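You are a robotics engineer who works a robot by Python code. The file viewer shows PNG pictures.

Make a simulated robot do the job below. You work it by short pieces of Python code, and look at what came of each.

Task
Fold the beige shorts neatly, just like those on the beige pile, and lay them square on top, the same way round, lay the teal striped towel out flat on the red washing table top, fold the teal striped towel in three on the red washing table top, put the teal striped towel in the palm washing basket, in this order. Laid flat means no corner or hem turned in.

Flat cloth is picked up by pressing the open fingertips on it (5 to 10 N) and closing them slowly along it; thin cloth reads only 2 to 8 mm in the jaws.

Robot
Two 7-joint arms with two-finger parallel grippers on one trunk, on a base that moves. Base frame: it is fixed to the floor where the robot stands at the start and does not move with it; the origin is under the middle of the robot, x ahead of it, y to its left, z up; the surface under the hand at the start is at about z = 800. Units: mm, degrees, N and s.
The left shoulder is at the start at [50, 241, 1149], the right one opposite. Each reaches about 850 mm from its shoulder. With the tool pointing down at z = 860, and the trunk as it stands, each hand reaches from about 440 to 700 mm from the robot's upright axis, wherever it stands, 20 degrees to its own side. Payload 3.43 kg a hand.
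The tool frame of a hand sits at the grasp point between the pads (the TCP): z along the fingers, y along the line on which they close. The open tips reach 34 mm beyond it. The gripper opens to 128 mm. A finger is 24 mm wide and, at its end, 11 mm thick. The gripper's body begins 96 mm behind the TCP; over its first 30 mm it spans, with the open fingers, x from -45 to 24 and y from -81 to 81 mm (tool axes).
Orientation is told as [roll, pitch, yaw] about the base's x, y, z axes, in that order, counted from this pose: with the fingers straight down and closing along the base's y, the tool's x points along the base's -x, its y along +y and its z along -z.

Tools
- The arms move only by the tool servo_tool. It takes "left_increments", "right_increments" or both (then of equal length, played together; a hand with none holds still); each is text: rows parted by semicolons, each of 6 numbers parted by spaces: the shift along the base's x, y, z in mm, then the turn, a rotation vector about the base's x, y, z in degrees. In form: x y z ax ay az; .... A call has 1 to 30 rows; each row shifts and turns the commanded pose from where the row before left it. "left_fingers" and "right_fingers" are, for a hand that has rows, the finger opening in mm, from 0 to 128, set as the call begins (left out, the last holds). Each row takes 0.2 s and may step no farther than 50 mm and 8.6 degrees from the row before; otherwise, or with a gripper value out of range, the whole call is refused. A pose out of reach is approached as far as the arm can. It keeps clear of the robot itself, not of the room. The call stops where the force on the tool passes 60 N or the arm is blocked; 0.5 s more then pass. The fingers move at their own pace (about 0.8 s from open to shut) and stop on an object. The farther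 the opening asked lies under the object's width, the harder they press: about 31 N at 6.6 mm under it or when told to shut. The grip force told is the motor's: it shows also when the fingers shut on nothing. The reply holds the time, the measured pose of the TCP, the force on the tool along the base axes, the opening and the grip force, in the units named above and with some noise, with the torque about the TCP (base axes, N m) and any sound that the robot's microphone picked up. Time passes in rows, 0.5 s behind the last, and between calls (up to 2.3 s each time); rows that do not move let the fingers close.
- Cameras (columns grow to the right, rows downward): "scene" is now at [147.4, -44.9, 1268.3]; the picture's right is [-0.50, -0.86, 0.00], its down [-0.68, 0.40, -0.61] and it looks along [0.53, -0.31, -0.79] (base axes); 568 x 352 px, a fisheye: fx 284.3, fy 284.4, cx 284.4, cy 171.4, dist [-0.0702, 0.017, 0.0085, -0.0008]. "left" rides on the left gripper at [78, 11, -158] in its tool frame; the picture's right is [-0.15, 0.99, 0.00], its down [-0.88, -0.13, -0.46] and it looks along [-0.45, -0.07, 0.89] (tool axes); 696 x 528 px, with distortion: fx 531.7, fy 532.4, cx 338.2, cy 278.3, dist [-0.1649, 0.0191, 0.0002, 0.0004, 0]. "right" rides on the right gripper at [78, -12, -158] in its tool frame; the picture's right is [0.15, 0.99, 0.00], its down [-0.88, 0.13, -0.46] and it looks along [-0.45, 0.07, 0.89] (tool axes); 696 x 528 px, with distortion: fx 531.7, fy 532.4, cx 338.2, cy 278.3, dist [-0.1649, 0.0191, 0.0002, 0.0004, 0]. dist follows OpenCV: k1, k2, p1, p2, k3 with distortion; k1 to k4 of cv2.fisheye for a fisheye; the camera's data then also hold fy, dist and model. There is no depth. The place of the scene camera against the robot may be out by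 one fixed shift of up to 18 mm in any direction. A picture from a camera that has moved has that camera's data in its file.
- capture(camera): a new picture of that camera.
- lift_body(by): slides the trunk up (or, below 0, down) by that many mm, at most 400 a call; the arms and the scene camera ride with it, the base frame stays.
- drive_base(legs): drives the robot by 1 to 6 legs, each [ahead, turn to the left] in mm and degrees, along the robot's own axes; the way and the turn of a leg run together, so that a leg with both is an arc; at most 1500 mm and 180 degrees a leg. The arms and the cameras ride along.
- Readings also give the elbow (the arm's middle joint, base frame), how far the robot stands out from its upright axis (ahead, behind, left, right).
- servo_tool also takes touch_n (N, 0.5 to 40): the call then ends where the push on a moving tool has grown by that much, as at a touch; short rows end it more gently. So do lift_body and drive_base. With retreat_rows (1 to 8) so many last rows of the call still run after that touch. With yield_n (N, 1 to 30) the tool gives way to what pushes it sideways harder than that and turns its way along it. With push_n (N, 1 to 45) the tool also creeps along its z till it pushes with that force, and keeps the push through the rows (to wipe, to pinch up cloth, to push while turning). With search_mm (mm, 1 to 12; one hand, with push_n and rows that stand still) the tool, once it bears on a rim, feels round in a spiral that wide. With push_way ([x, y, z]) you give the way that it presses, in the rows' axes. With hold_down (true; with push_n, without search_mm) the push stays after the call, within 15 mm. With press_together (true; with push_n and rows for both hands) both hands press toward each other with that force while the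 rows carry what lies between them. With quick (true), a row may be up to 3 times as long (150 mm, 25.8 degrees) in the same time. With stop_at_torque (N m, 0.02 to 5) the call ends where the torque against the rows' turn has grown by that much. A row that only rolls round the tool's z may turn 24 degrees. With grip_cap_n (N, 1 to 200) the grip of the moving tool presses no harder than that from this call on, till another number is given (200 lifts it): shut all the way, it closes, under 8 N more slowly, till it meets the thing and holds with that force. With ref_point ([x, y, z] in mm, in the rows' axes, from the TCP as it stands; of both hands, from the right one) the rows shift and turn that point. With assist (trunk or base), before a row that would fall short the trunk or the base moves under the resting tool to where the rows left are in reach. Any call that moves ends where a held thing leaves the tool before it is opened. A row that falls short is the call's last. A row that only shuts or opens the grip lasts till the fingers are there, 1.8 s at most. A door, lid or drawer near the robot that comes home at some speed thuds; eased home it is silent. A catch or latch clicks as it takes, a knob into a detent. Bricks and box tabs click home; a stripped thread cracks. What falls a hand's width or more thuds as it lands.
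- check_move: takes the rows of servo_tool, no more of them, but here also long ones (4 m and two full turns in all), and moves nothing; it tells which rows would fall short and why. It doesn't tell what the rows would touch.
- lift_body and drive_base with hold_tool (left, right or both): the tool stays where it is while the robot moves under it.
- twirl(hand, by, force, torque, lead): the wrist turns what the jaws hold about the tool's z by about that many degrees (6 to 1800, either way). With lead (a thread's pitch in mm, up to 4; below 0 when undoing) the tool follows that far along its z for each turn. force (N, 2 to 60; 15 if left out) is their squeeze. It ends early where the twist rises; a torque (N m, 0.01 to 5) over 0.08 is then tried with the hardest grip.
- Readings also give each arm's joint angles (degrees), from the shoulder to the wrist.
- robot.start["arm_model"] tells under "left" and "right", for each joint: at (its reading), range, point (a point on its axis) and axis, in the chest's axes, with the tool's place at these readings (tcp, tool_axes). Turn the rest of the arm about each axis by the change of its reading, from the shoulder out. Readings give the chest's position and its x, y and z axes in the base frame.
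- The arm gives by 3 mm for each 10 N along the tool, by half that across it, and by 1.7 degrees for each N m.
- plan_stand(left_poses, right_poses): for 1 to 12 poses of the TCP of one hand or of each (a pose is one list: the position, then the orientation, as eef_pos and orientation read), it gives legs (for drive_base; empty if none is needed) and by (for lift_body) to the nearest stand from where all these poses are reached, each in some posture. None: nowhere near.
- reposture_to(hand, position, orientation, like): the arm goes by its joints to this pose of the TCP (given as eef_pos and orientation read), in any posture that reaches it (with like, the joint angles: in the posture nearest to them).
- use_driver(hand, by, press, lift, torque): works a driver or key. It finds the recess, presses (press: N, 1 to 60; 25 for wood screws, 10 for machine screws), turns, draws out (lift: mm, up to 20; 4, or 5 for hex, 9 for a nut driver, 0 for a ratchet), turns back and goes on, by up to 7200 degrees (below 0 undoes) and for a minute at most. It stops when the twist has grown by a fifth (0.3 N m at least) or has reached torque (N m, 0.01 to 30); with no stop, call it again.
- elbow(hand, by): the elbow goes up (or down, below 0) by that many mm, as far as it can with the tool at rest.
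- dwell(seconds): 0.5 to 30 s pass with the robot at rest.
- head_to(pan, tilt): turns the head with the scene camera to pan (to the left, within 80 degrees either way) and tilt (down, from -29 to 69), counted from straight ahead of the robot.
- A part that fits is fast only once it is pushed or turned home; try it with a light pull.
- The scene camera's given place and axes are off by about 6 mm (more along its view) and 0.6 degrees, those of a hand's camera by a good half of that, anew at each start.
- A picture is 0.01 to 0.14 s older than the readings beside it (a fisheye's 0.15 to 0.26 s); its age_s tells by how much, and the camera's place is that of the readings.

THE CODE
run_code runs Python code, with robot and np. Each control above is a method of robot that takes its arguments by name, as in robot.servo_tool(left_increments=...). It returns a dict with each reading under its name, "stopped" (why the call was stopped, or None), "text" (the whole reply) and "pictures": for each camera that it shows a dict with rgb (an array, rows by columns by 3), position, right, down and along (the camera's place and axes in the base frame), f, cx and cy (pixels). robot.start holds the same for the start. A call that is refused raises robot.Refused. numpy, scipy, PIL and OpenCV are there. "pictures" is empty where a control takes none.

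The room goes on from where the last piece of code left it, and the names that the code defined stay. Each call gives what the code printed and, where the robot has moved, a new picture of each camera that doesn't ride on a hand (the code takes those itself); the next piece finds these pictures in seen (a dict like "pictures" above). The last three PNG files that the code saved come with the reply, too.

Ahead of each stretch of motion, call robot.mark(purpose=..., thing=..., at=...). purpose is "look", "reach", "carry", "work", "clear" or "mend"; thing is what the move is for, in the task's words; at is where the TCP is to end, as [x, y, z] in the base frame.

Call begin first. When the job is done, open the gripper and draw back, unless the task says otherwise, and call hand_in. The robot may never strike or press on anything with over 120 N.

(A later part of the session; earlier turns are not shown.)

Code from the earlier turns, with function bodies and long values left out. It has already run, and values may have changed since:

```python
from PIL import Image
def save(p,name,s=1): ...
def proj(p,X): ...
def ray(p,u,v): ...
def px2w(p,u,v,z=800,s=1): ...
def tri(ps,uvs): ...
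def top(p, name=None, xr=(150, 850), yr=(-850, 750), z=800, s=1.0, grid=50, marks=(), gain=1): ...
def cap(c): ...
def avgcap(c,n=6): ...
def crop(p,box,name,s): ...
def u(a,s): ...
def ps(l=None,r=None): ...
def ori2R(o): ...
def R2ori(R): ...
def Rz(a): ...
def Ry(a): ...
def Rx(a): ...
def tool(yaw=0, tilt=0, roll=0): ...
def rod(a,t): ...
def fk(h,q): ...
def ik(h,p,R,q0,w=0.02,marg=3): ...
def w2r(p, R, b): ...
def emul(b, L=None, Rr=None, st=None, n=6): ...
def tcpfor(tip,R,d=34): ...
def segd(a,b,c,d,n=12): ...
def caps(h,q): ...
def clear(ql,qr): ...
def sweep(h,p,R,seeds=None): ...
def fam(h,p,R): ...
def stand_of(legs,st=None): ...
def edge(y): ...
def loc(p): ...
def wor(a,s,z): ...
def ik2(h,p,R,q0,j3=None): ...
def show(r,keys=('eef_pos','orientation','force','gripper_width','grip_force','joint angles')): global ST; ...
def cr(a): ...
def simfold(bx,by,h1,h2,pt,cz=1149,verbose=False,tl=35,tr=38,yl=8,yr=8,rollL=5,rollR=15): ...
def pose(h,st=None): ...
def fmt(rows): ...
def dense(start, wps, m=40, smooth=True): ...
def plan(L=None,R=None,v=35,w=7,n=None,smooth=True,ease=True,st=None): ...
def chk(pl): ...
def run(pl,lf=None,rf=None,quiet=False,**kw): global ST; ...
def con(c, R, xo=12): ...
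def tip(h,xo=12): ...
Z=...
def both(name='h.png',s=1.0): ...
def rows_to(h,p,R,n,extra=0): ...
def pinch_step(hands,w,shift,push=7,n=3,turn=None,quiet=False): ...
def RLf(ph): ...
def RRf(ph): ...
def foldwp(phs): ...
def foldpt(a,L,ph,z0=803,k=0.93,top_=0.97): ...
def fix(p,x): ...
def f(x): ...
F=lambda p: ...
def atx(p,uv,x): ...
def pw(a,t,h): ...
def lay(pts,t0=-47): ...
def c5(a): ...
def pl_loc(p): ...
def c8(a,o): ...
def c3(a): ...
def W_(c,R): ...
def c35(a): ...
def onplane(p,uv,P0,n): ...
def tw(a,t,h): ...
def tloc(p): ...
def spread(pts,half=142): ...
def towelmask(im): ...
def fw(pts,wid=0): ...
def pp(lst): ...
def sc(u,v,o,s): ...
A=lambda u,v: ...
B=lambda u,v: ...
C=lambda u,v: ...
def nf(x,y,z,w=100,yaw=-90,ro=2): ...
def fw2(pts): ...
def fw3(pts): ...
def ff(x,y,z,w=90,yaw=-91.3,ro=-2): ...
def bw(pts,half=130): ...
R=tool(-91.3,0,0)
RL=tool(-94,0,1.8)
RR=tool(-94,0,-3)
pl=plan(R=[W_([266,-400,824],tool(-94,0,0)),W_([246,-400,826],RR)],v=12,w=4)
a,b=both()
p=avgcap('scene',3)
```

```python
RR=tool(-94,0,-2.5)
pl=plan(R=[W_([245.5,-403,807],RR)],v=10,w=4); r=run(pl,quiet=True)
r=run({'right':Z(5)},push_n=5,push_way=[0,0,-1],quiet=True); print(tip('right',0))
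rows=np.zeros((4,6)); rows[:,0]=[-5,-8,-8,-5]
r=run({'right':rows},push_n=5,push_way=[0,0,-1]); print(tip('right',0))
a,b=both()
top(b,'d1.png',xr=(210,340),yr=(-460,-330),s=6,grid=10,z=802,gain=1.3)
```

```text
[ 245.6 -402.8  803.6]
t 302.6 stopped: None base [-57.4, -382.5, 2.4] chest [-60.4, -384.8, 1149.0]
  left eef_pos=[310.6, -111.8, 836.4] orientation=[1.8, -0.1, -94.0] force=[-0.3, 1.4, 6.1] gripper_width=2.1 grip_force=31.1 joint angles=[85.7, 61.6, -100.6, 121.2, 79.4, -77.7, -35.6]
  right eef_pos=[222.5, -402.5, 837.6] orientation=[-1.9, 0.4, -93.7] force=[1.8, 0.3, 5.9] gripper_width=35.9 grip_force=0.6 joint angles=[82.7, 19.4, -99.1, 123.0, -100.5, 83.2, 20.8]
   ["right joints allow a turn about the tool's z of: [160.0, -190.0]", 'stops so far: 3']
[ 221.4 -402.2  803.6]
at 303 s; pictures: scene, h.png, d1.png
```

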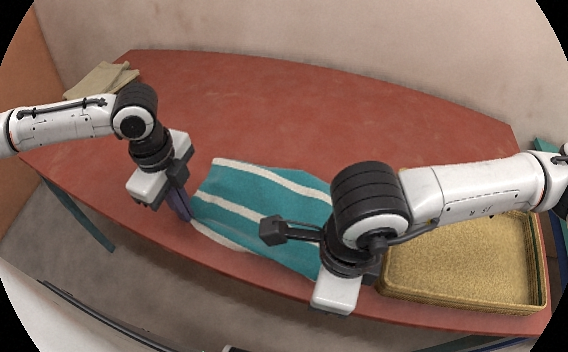

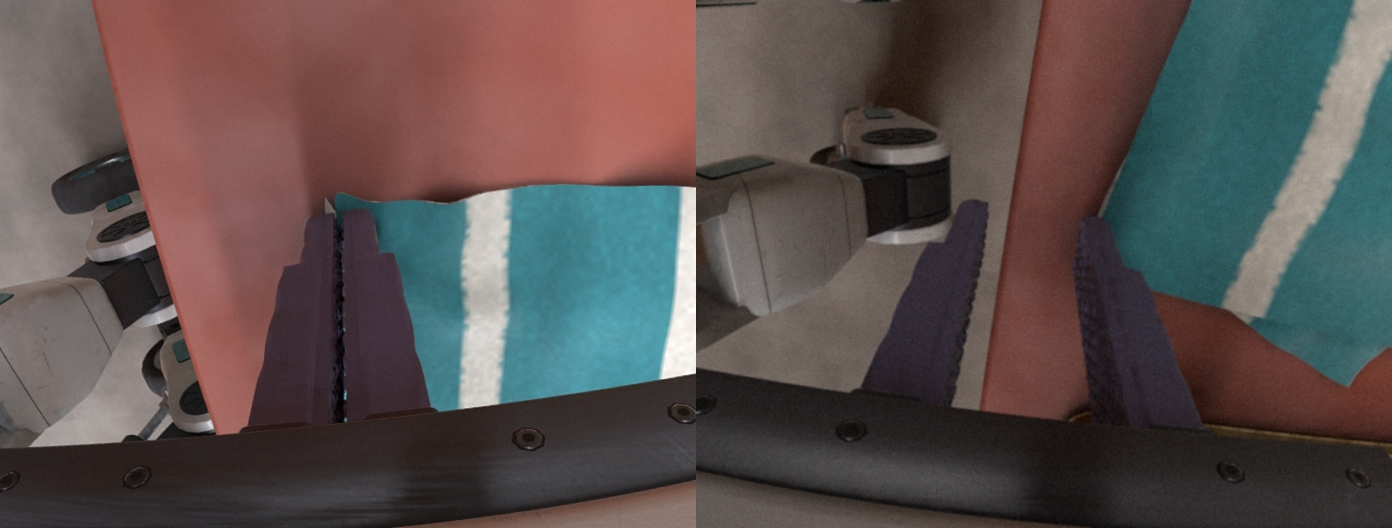

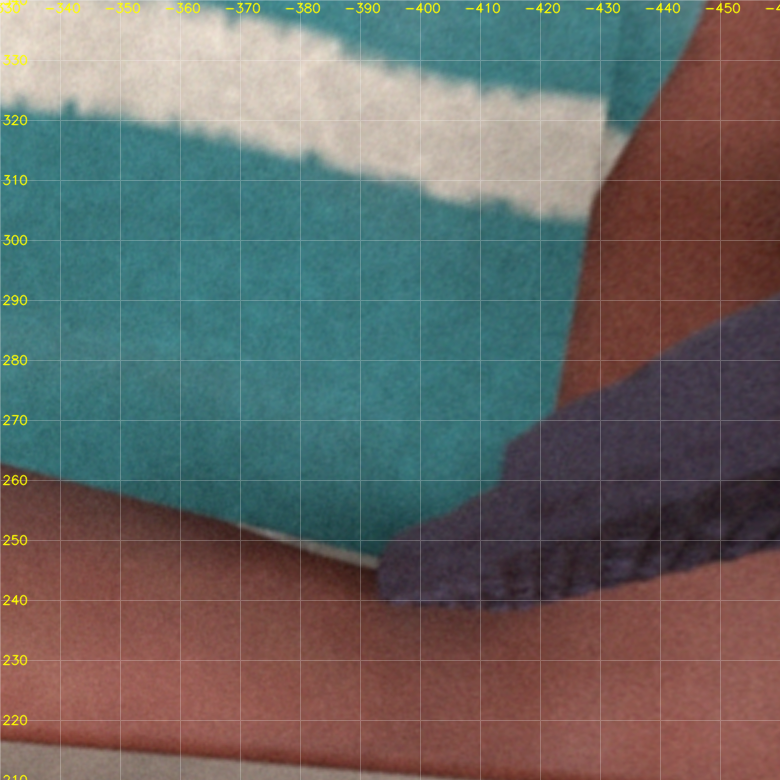

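```python
RR=tool(-96,0,1.5)
pl=plan(R=[W_([224,-402,822],tool(-94,0,-1)),W_([250,-402,826],RR),W_([251,-402,808],RR)],v=12,w=4); r=run(pl,rf=32,quiet=True)
r=run({'right':Z(6)},push_n=6,push_way=[0,0,-1],quiet=True); print(tip('right',0)); b0=cap('right')
r=pinch_step(['right'],17,7,push=6,n=2,quiet=True); b1=cap('right')
r=pinch_step(['right'],0,7,push=6,n=3); b2=cap('right')
Image.fromarray(np.hstack([x['rgb'][60:400,150:600] for x in (b0,b1,b2)])).save('q.png')
tl=tip('left',0); tr=tip('right',0); print(tl,tr)
pl=plan(L=[W_(tl+[4,0,25],tool(-94,0,4)),W_(tl+[20,0,75],tool(-93,0,8))],R=[W_(tr+[6,0,25],tool(-96,0,4)),W_(tr+[45,-2,75],tool(-93,0,8))],v=16,w=4)
if chk(pl):
    r=run(pl); a,b=both(); p=avgcap('scene',3); crop(p,(130,100,420,320),'c.png',4)
```

```text
[ 249.2 -402.7  801.1]
t 307.7 stopped: None base [-57.4, -382.5, 2.4] chest [-60.5, -384.8, 1148.9]
  left eef_pos=[310.6, -111.7, 836.4] orientation=[1.8, -0.1, -94.0] force=[-0.1, 1.6, 6.0] gripper_width=2.1 grip_force=30.9 joint angles=[85.7, 61.6, -100.6, 121.2, 79.3, -77.7, -35.6]
  right eef_pos=[263.2, -403.5, 835.4] orientation=[0.9, -0.5, -96.3] force=[-0.8, 0.3, 7.1] gripper_width=3.4 grip_force=15.5 joint angles=[83.5, 19.7, -99.1, 117.5, -101.5, 83.6, 17.9]
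   ["right joints allow a turn about the tool's z of: [160.0, -190.0]", 'stops so far: 3']
[ 311.7 -111.8  802.4] [ 263.7 -403.9  801.4]
check: 7 rows: every row is in reach
t 309.7 stopped: None base [-57.4, -382.5, 2.4] chest [-59.7, -384.7, 1149.0]
  left eef_pos=[326.2, -111.5, 908.2] orientation=[8.2, -0.3, -92.9] force=[0.4, 2.3, -0.4] gripper_width=2.1 grip_force=30.9 joint angles=[92.3, 64.6, -94.0, 125.5, 83.0, -83.0, -34.0]
  right eef_pos=[303.4, -406.5, 907.4] orientation=[8.0, 0.1, -93.2] force=[-1.4, 0.5, 0.0] gripper_width=3.1 grip_force=30.7 joint angles=[91.8, 21.2, -93.2, 118.3, -97.6, 88.6, 13.0]
   ["left joints allow a turn about the tool's z of: [130.0, -200.0]", "right joints allow a turn about the tool's z of: [160.0, -180.0]", 'stops so far: 3']
at 310 s; pictures: scene, q.png, h.png, c.png
```

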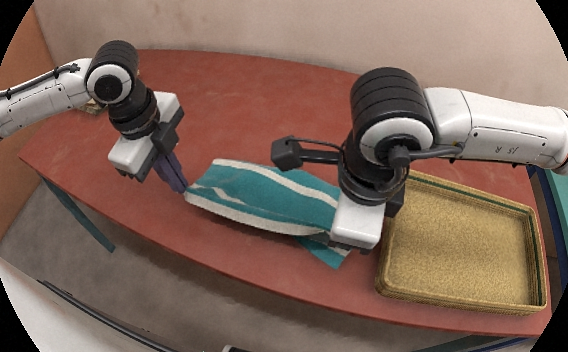

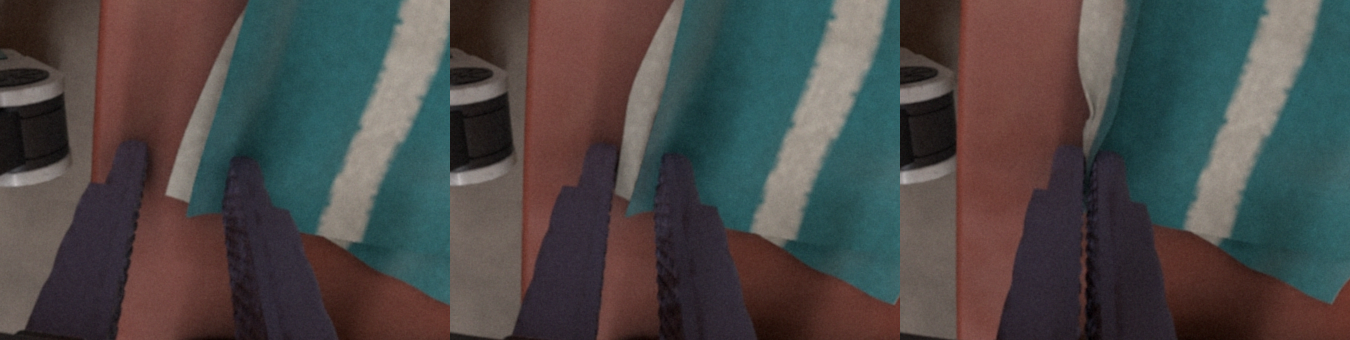

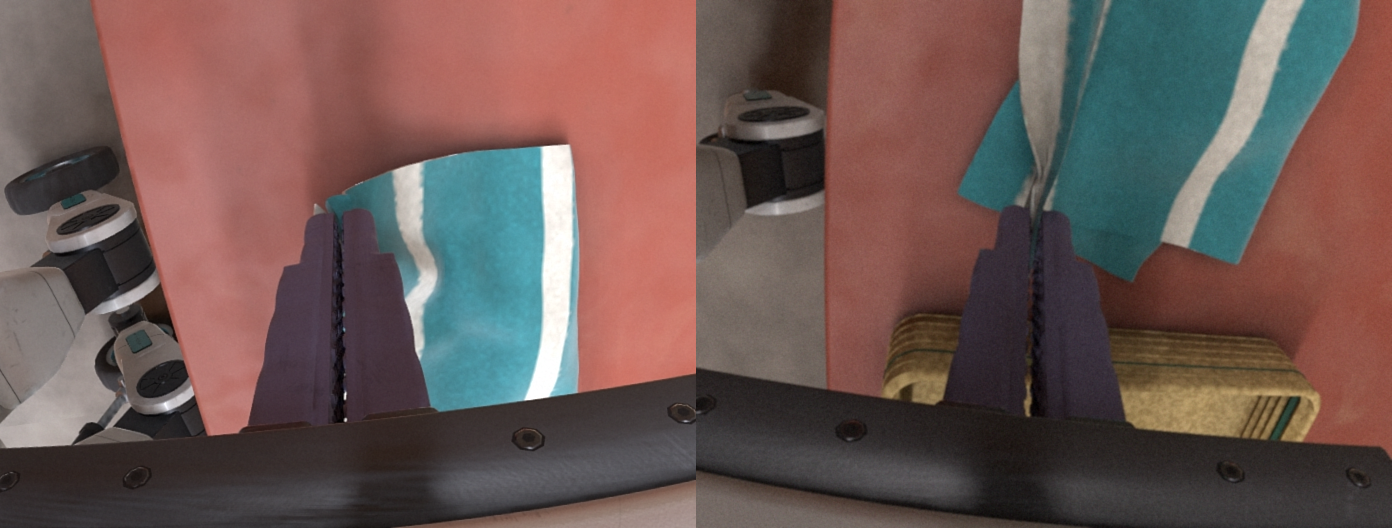

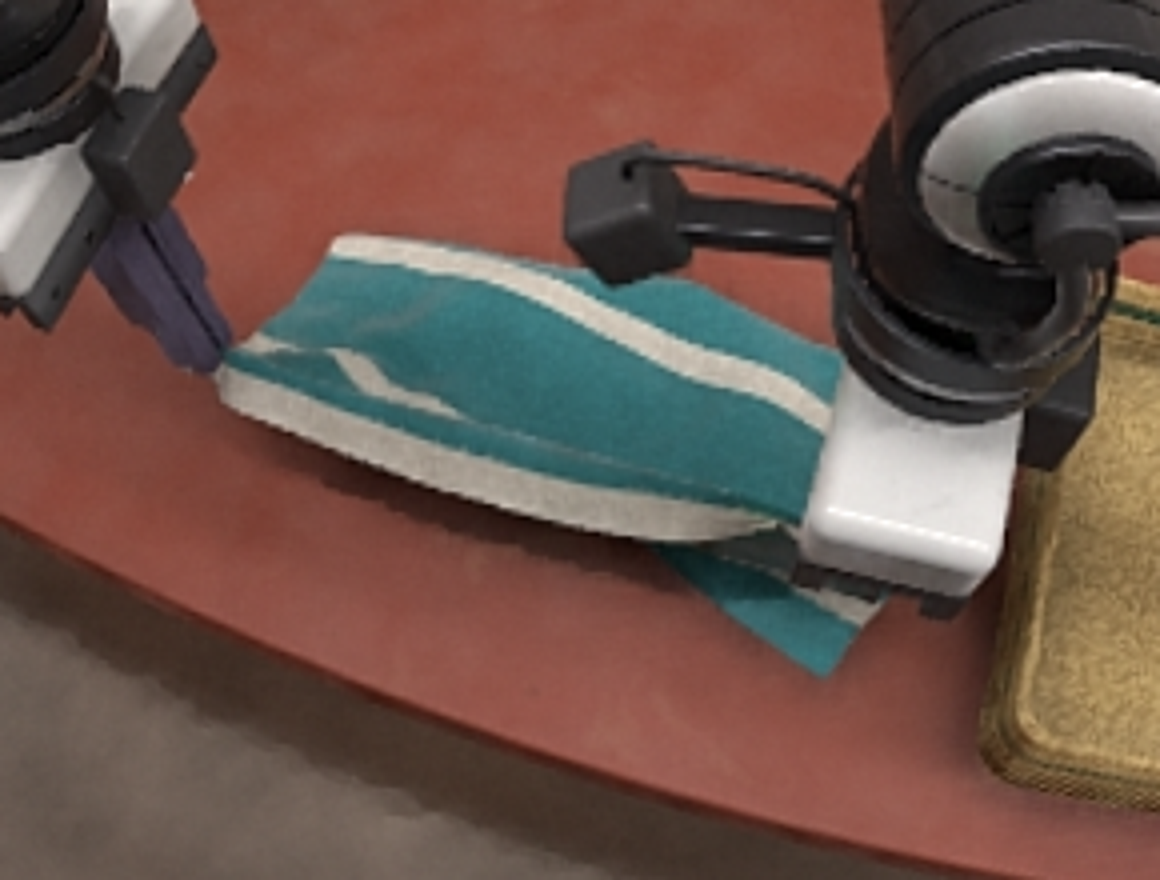

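```python
def hw(pts,half=147,yc=-259):
    WL=[];WR=[]
    for x,z,ro in pts:
        R=tool(-91,0,ro); WL.append(W_([x+2,yc+half,z],R)); WR.append(W_([x-2,yc-half,z],R))
    return WL,WR
WL,WR=hw([(395,985,20),(470,1130,36),(570,1260,54),(685,1325,66)])
pl=plan(L=WL,R=WR,v=28,w=5)
robot.mark(purpose='mend',thing='teal striped towel',at=[655,-259,1340])
if chk(pl):
    r=run(pl); a,b=both(); p=avgcap('scene',3); crop(p,(0,0,568,352),'s.png',2.2); print(tip('left',0),tip('right',0))
```

```text
check: 22 rows: every row is in reach
t 315.3 stopped: None base [-57.4, -382.5, 2.4] chest [-59.7, -384.6, 1149.3]
  left eef_pos=[655.3, -112.4, 1339.0] orientation=[65.8, 0.2, -90.8] force=[2.1, 3.5, 4.4] gripper_width=1.8 grip_force=31.1 joint angles=[115.8, 31.2, -78.0, 62.1, 66.3, -64.6, -59.8]
  right eef_pos=[651.8, -405.4, 1338.5] orientation=[65.9, -0.4, -91.2] force=[-1.8, 2.3, 0.4] gripper_width=3.1 grip_force=31.1 joint angles=[121.3, 4.2, -86.9, 51.5, -120.6, 72.3, -36.6]
   ["left joints allow a turn about the tool's z of: [110.0, -280.0]", "right joints allow a turn about the tool's z of: [220.0, -140.0]", 'stops so far: 3']
[ 686.3 -112.8 1325.1] [ 682.8 -406.1 1324.6]
at 317 s; pictures: scene, h.png, s.png
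```

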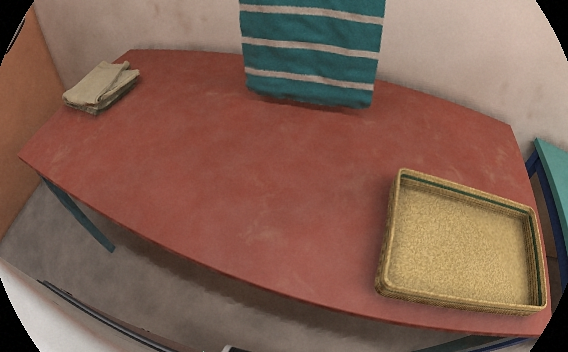

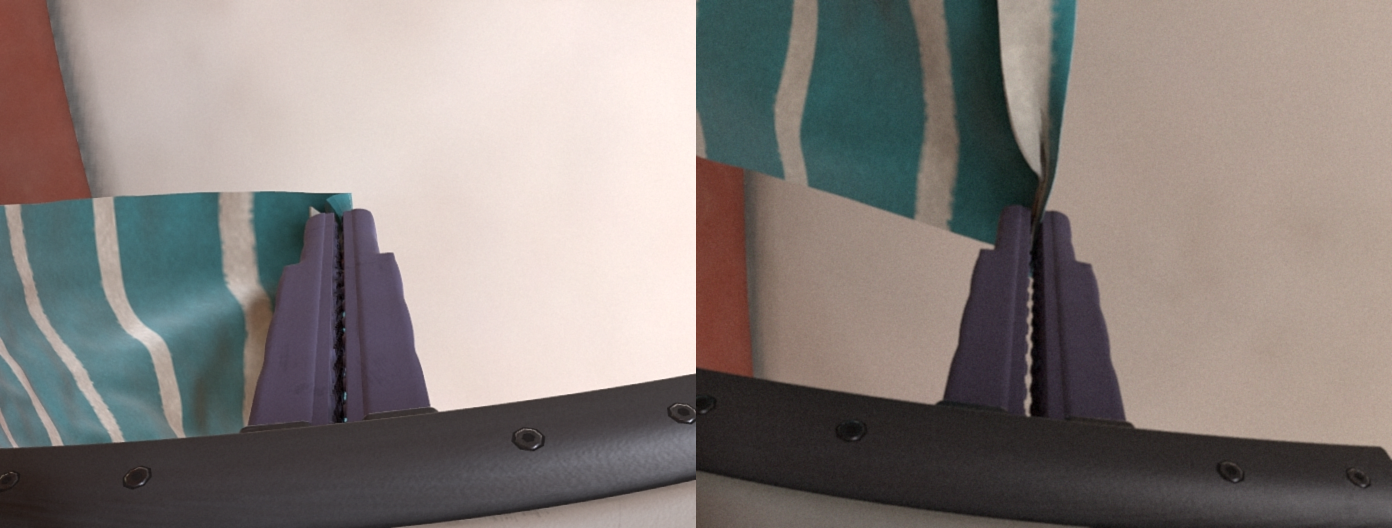

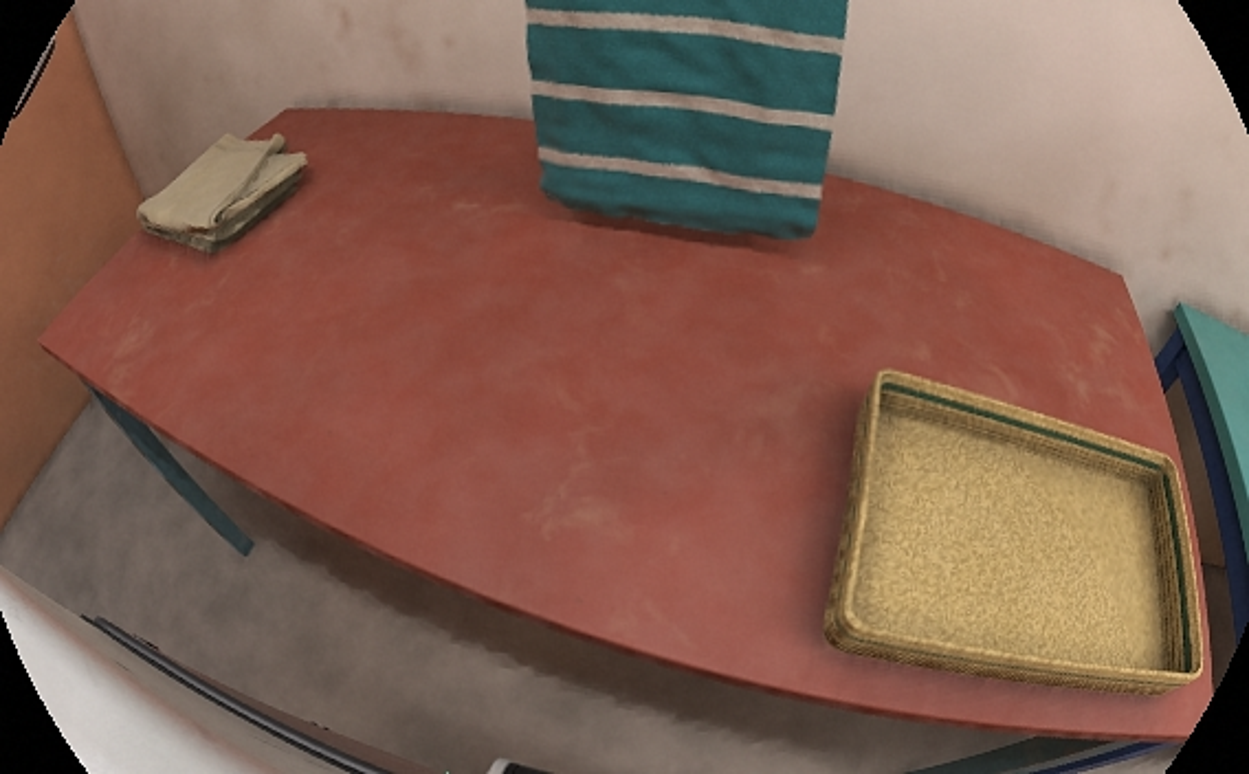

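```python
p=avgcap('scene',8); PF=F(p); crop(p,(230,50,400,130),'c.png',7)
for nm,uv in dict(BL=(546,194),BM=(680,226),BR=(812,238),S6L=(540,152),S6R=(820,192),S5L=(532,88),S5R=(832,123)).items():
    print(nm,onplane(PF,sc(*uv,(0,0),2.2),np.array([692,-259,0.]),np.array([1,-0.014,0])))
```

```text
BL [ 694. -112.  853.]
BM [ 692. -279.  835.]
BR [ 690. -434.  855.]
S6L [ 694. -109.  913.]
S6R [ 690. -431.  919.]
S5L [ 694. -105.  998.]
S5R [ 690. -429. 1006.]
at 317 s; pictures: c.png
```

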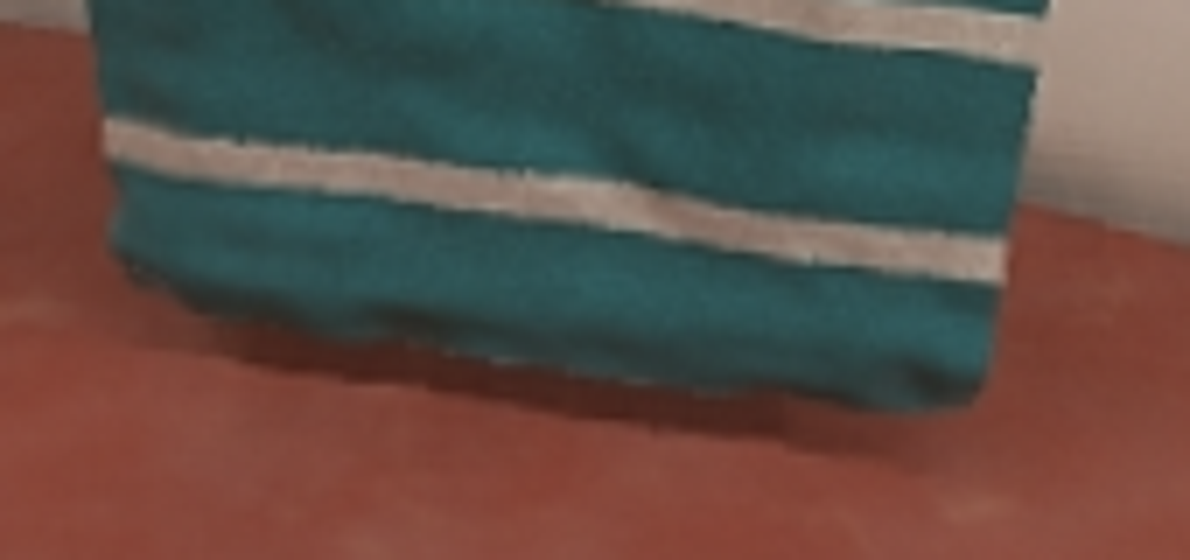

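```python
WL,WR=hw([(682,1292,64),(650,1260,60),(560,1178,50),(450,1075,34),(350,985,14),(285,928,-4)])
pl=plan(L=WL,R=WR,v=24,w=5)
robot.mark(purpose='work',thing='teal striped towel',at=[287,-259,962])
if chk(pl):
    r=run(pl); a,b=both(); p=avgcap('scene',3); crop(p,(0,0,568,352),'s.png',2.2); print(tip('left',0),tip('right',0))
    top(F(p),'t.png',xr=(200,800),yr=(-560,0),s=1.6,z=802)
```

```text
check: 24 rows: every row is in reach
t 322.7 stopped: None base [-57.4, -382.5, 2.4] chest [-59.8, -384.6, 1149.5]
  left eef_pos=[288.7, -112.0, 961.7] orientation=[-4.1, 0.0, -90.8] force=[0.5, -0.9, 0.3] gripper_width=1.8 grip_force=31.1 joint angles=[98.4, 62.1, -90.1, 122.0, 100.7, -96.3, -32.9]
  right eef_pos=[285.4, -405.6, 962.1] orientation=[-3.9, 0.3, -91.2] force=[0.2, 0.0, -1.5] gripper_width=3.1 grip_force=31.3 joint angles=[94.2, 21.8, -85.2, 112.2, -80.1, 93.7, 4.7]
   ["left joints allow a turn about the tool's z of: [140.0, -200.0]", "right joints allow a turn about the tool's z of: [170.0, -170.0]", 'stops so far: 3']
[ 286.3 -112.   927.8] [ 283.1 -405.4  928.2]
at 323 s; pictures: scene, h.png, s.png, t.png
```

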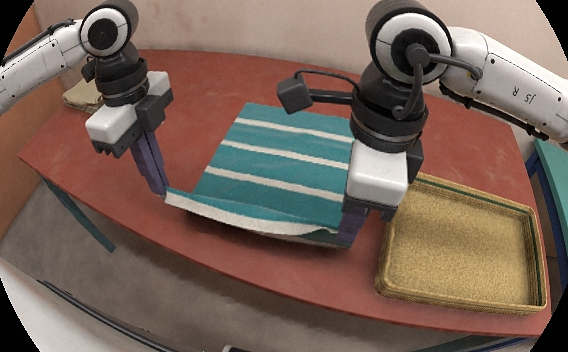

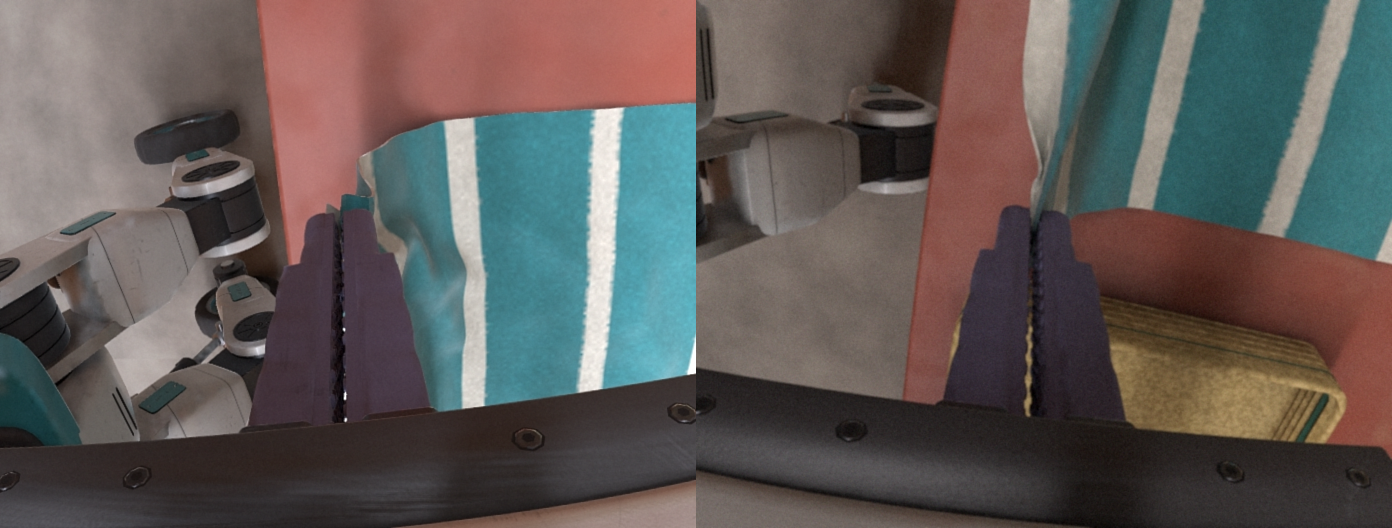

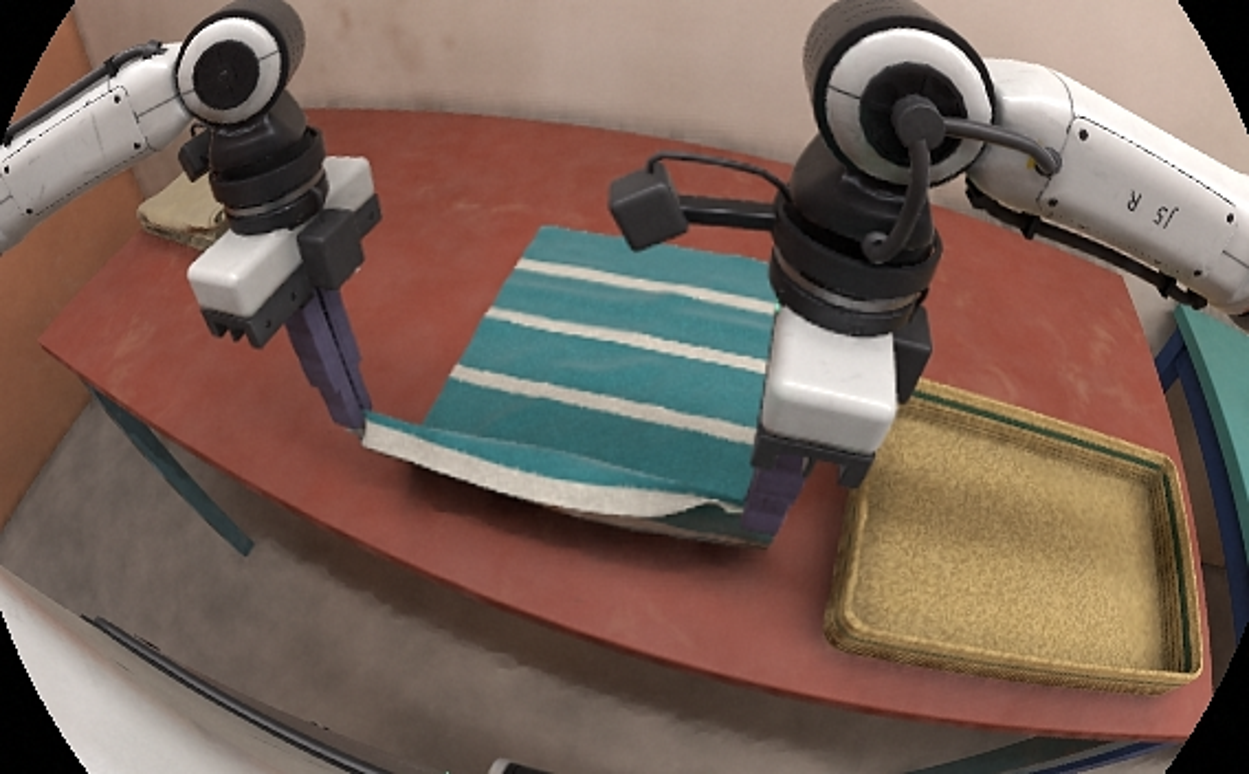

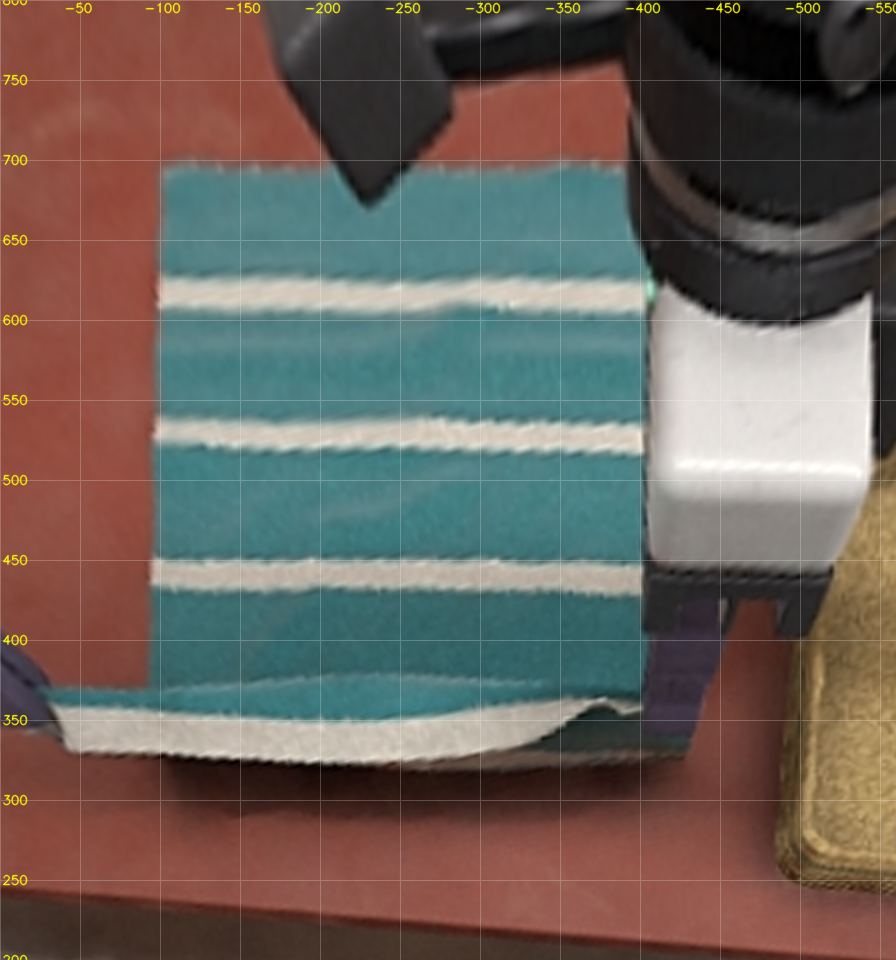

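```python
WL,WR=hw([(338,932,-16),(388,897,-23)],yc=-262)
pl=plan(L=WL,R=WR,v=20,w=5)
robot.mark(purpose='work',thing='teal striped towel',at=[497,-266,853])
if chk(pl):
    r=run(pl)
    r=robot.drive_base(legs=[[110,0]],hold_tool='both'); ST=r; show(r)
    R1=tool(-91,0,-37); R2=tool(-91,0,-43)
    pl=plan(L=[W_([435,-118,858],R1),W_([474,-119,829],R2)],R=[W_([428,-412,858],R1),W_([465,-413,829],R2)],v=16,w=5)
    if chk(pl) and not r['stopped']: r=run(pl)
    a,b=both(); p=avgcap('scene',3); print(tip('left',0),tip('right',0))
    top(F(p),'t.png',xr=(250,750),yr=(-550,0),s=1.8,z=802)
```

```text
check: 8 rows: every row is in reach
t 324.9 stopped: None base [-57.4, -382.5, 2.4] chest [-59.8, -384.6, 1148.9]
  left eef_pos=[403.6, -114.1, 927.9] orientation=[-22.9, 0.0, -91.2] force=[0.1, 0.5, 0.8] gripper_width=1.8 grip_force=30.9 joint angles=[92.5, 35.7, -94.9, 72.2, 105.6, -106.5, -55.7]
  right eef_pos=[398.5, -409.6, 928.1] orientation=[-23.1, 0.1, -90.8] force=[0.1, 0.6, -0.9] gripper_width=3.1 grip_force=31.8 joint angles=[87.6, 11.3, -86.6, 65.6, -73.4, 103.7, -29.8]
   ["left joints allow a turn about the tool's z of: [110.0, -230.0]", "right joints allow a turn about the tool's z of: [210.0, -140.0]", 'stops so far: 3']
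t 328.0 stopped: None base [55.6, -378.8, 2.5] chest [52.5, -379.7, 1148.2]
  left eef_pos=[406.1, -114.8, 928.4] orientation=[-22.8, 0.0, -91.1] force=[0.1, -0.6, -0.5] gripper_width=1.8 grip_force=31.3 joint angles=[92.8, 51.3, -94.0, 104.2, 108.8, -102.6, -39.1]
  right eef_pos=[401.8, -409.0, 928.7] orientation=[-23.2, 0.0, -90.9] force=[-0.8, 1.4, -1.0] gripper_width=3.1 grip_force=30.7 joint angles=[85.7, 21.2, -85.2, 96.8, -70.6, 97.8, -9.0]
   ['stops so far: 3']
check: 9 rows: every row is in reach
t 330.3 stopped: None base [55.7, -378.8, 2.5] chest [52.7, -379.6, 1147.5]
  left eef_pos=[497.4, -119.4, 853.0] orientation=[-43.1, 0.1, -91.1] force=[0.1, 0.3, -0.5] gripper_width=1.8 grip_force=30.6 joint angles=[84.2, 19.9, -107.3, 44.6, 115.0, -113.2, -68.8]
  right eef_pos=[488.4, -413.6, 854.0] orientation=[-43.2, -0.1, -91.1] force=[1.1, 0.6, -1.3] gripper_width=3.1 grip_force=30.8 joint angles=[78.4, 2.2, -92.7, 40.5, -65.4, 110.9, -44.5]
   ["left joints allow a turn about the tool's z of: [100.0, -250.0]", "right joints allow a turn about the tool's z of: [220.0, -130.0]", 'stops so far: 3']
[ 474.2 -118.9  828.2] [ 465.1 -413.2  829.2]
at 331 s; pictures: scene, h.png, t.png
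```

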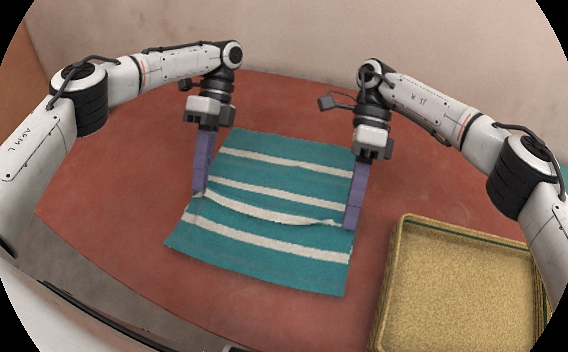

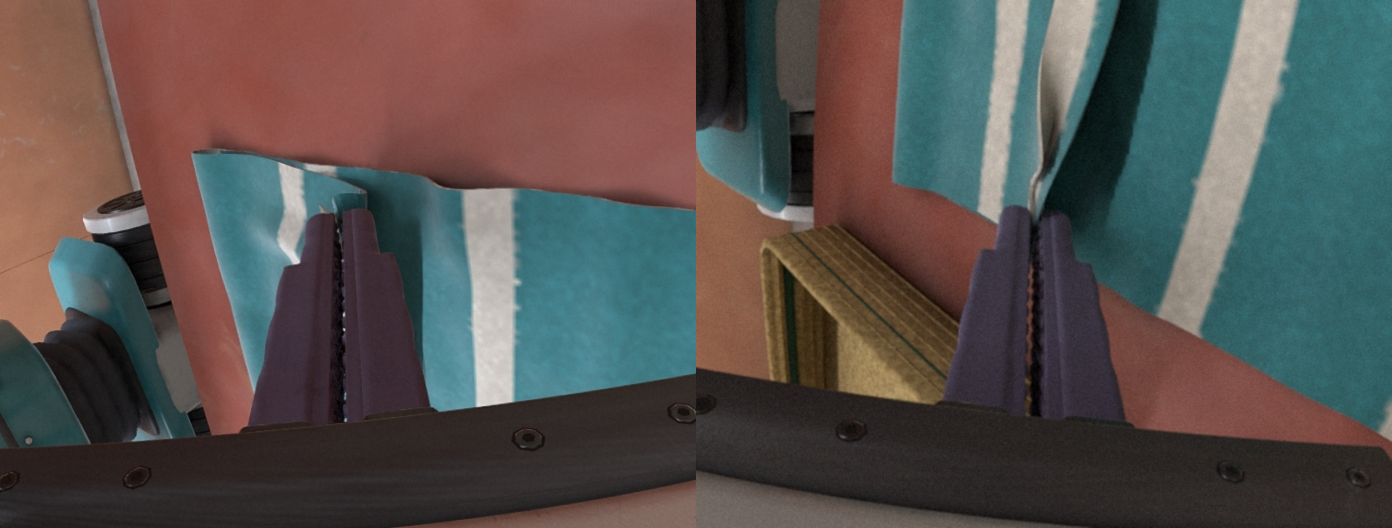

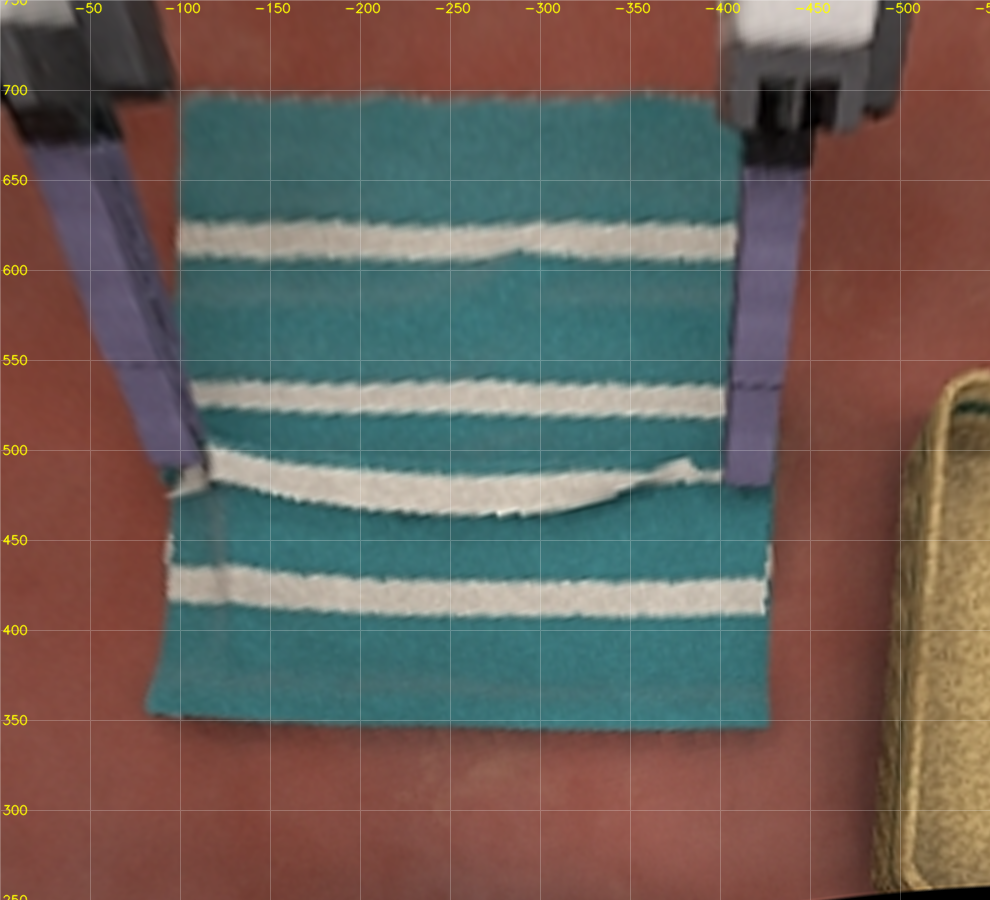

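```python
robot.mark(purpose='clear',thing='teal striped towel',at=[560,-266,895])
a0=tip('left',0); b0=tip('right',0)
def pp(lst): 
    return [W_(a0+[dx,0,dz],tool(-91,0,ro)) for dx,dz,ro in lst],[W_(b0+[dx,0,dz],tool(-91,0,ro)) for dx,dz,ro in lst]
WL,WR=pp([(20,0,-38),(45,2,-30),(85,32,-14)])
pl=plan(L=WL,R=WR,v=11,w=4)
pl={h:np.vstack([Z(3),v]) for h,v in pl.items()}
if chk(pl):
    r=run(pl,lf=13,rf=13)
p=avgcap('scene',3); a,b=both()
crop(p,(130,100,420,320),'c.png',4)
top(F(p),'t.png',xr=(250,750),yr=(-550,0),s=1.8,z=802)
print(tip('left',0),tip('right',0))
```

```text
check: 13 rows: every row is in reach
t 334.1 stopped: None base [55.7, -378.8, 2.5] chest [52.8, -379.8, 1148.1]
  left eef_pos=[567.6, -119.5, 894.0] orientation=[-13.9, 0.0, -90.7] force=[0.0, 1.5, -0.7] gripper_width=13.0 grip_force=0.1 joint angles=[94.9, 31.0, -104.3, 66.2, 105.8, -93.0, -59.6]
  right eef_pos=[558.6, -413.3, 893.9] orientation=[-14.0, 0.0, -90.6] force=[0.2, -0.7, -0.2] gripper_width=13.0 grip_force=0.0 joint angles=[89.0, 10.9, -93.4, 62.2, -77.8, 94.5, -35.4]
   ["left joints allow a turn about the tool's z of: [110.0, -240.0]", "right joints allow a turn about the tool's z of: [210.0, -130.0]", 'stops so far: 3']
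[ 559.4 -119.4  861. ] [ 550.4 -413.2  860.9]
at 334 s; pictures: scene, h.png, c.png, t.png
```

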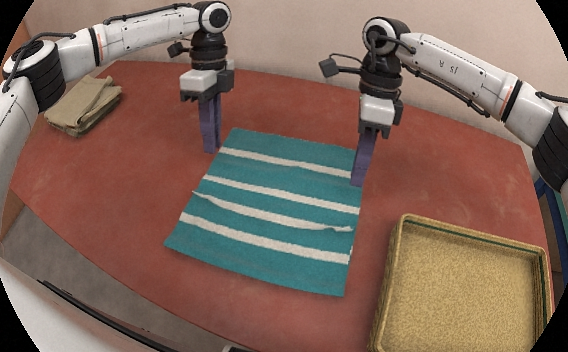

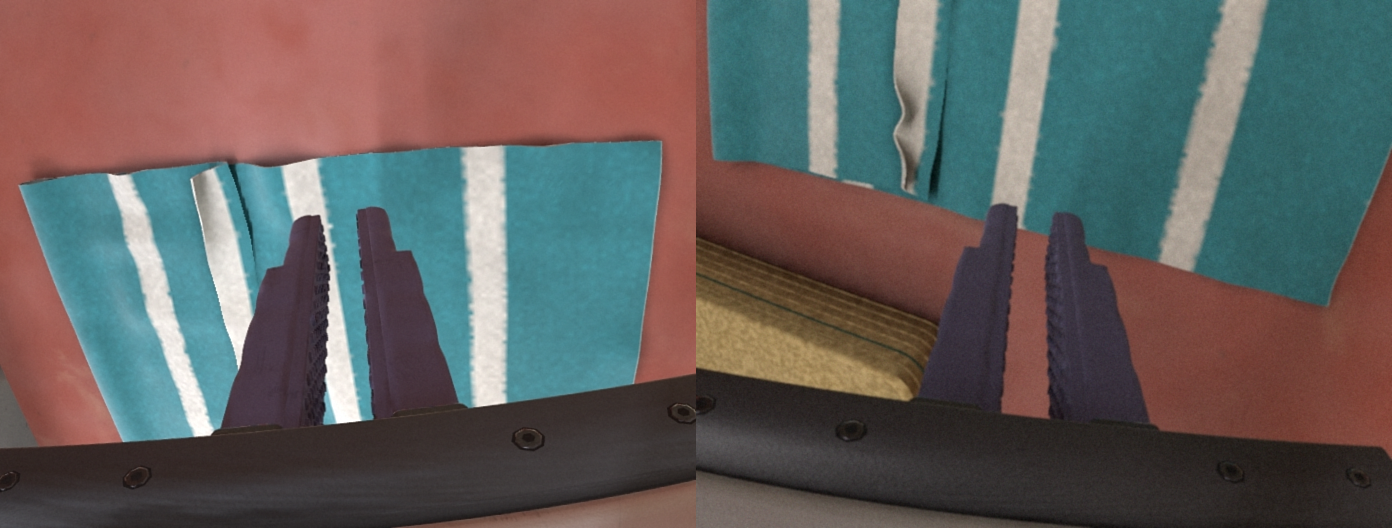

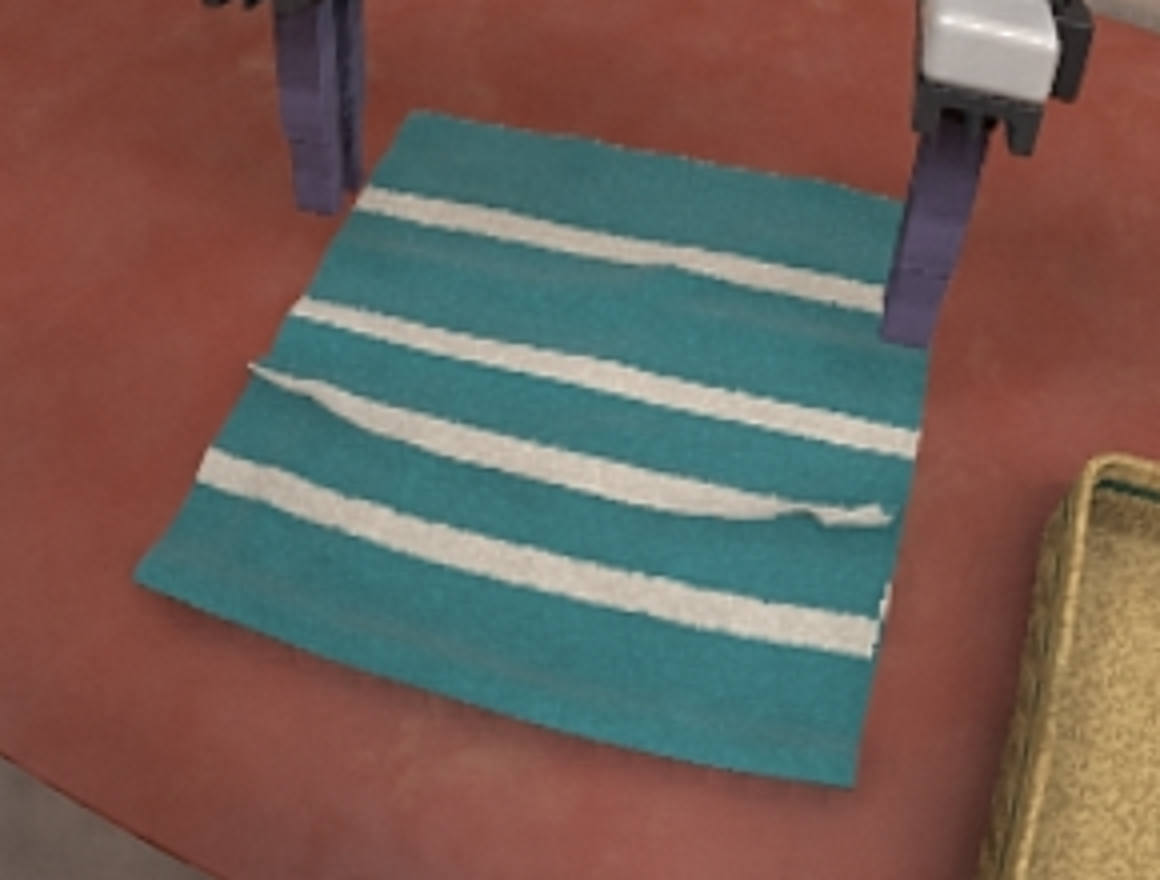

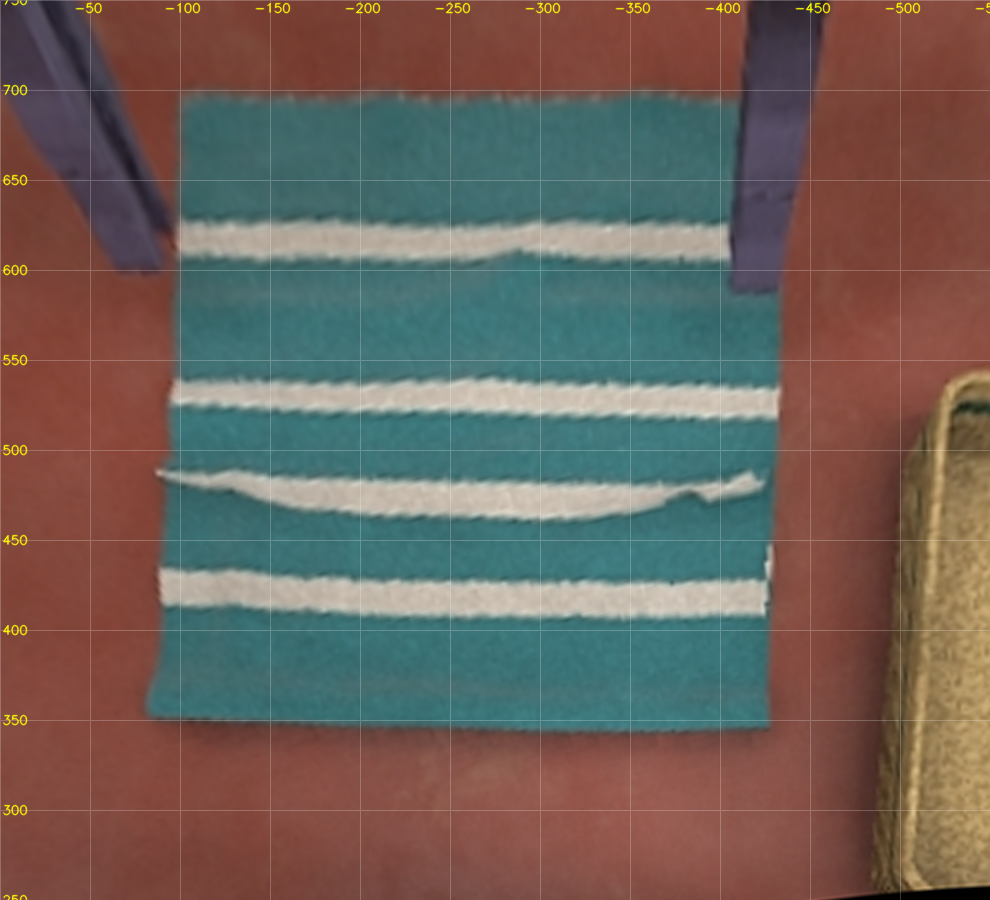

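```python
pts=[(478,850),(454,836),(452,808),(460,805.5),(474,805.5),(486,809),(499,810),(513,807),(526,807),(545,822)]
WL=[nf(x+2,-128,z,yaw=-91) for x,z in pts]; WR=[nf(x-2,-398,z,yaw=-91) for x,z in pts]
pl=plan(L=WL[:3],R=WR[:3],v=16,w=5)
robot.mark(purpose='mend',thing='teal striped towel',at=[595,-263,858])
if chk(pl):
    r=run(pl,lf=100,rf=100,quiet=True); both('h0.png')
    pl=plan(L=WL[3:],R=WR[3:],v=8,w=5); r=run(pl)
a,b=both(); p=avgcap('scene',3); crop(p,(130,100,420,320),'c.png',4)
print(tip('left',0),tip('right',0))
```

```text
check: 8 rows: every row is in reach
t 339.2 stopped: None base [55.7, -378.8, 2.5] chest [52.8, -379.8, 1148.2]
  left eef_pos=[595.7, -128.8, 858.0] orientation=[1.9, 0.0, -91.2] force=[-1.6, 1.8, 0.3] gripper_width=100.4 grip_force=0.0 joint angles=[93.5, 35.7, -105.9, 78.2, 94.6, -75.6, -52.0]
  right eef_pos=[592.0, -398.9, 857.2] orientation=[1.8, -0.3, -91.0] force=[-1.2, 0.7, -0.9] gripper_width=100.1 grip_force=0.0 joint angles=[88.5, 11.4, -98.3, 69.7, -90.2, 80.9, -27.9]
   ["left joints allow a turn about the tool's z of: [120.0, -220.0]", "right joints allow a turn about the tool's z of: [200.0, -140.0]", 'stops so far: 3']
[ 596.8 -128.8  824. ] [ 593.1 -399.1  823.2]
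at 339 s; pictures: scene, h0.png, h.png, c.png
```

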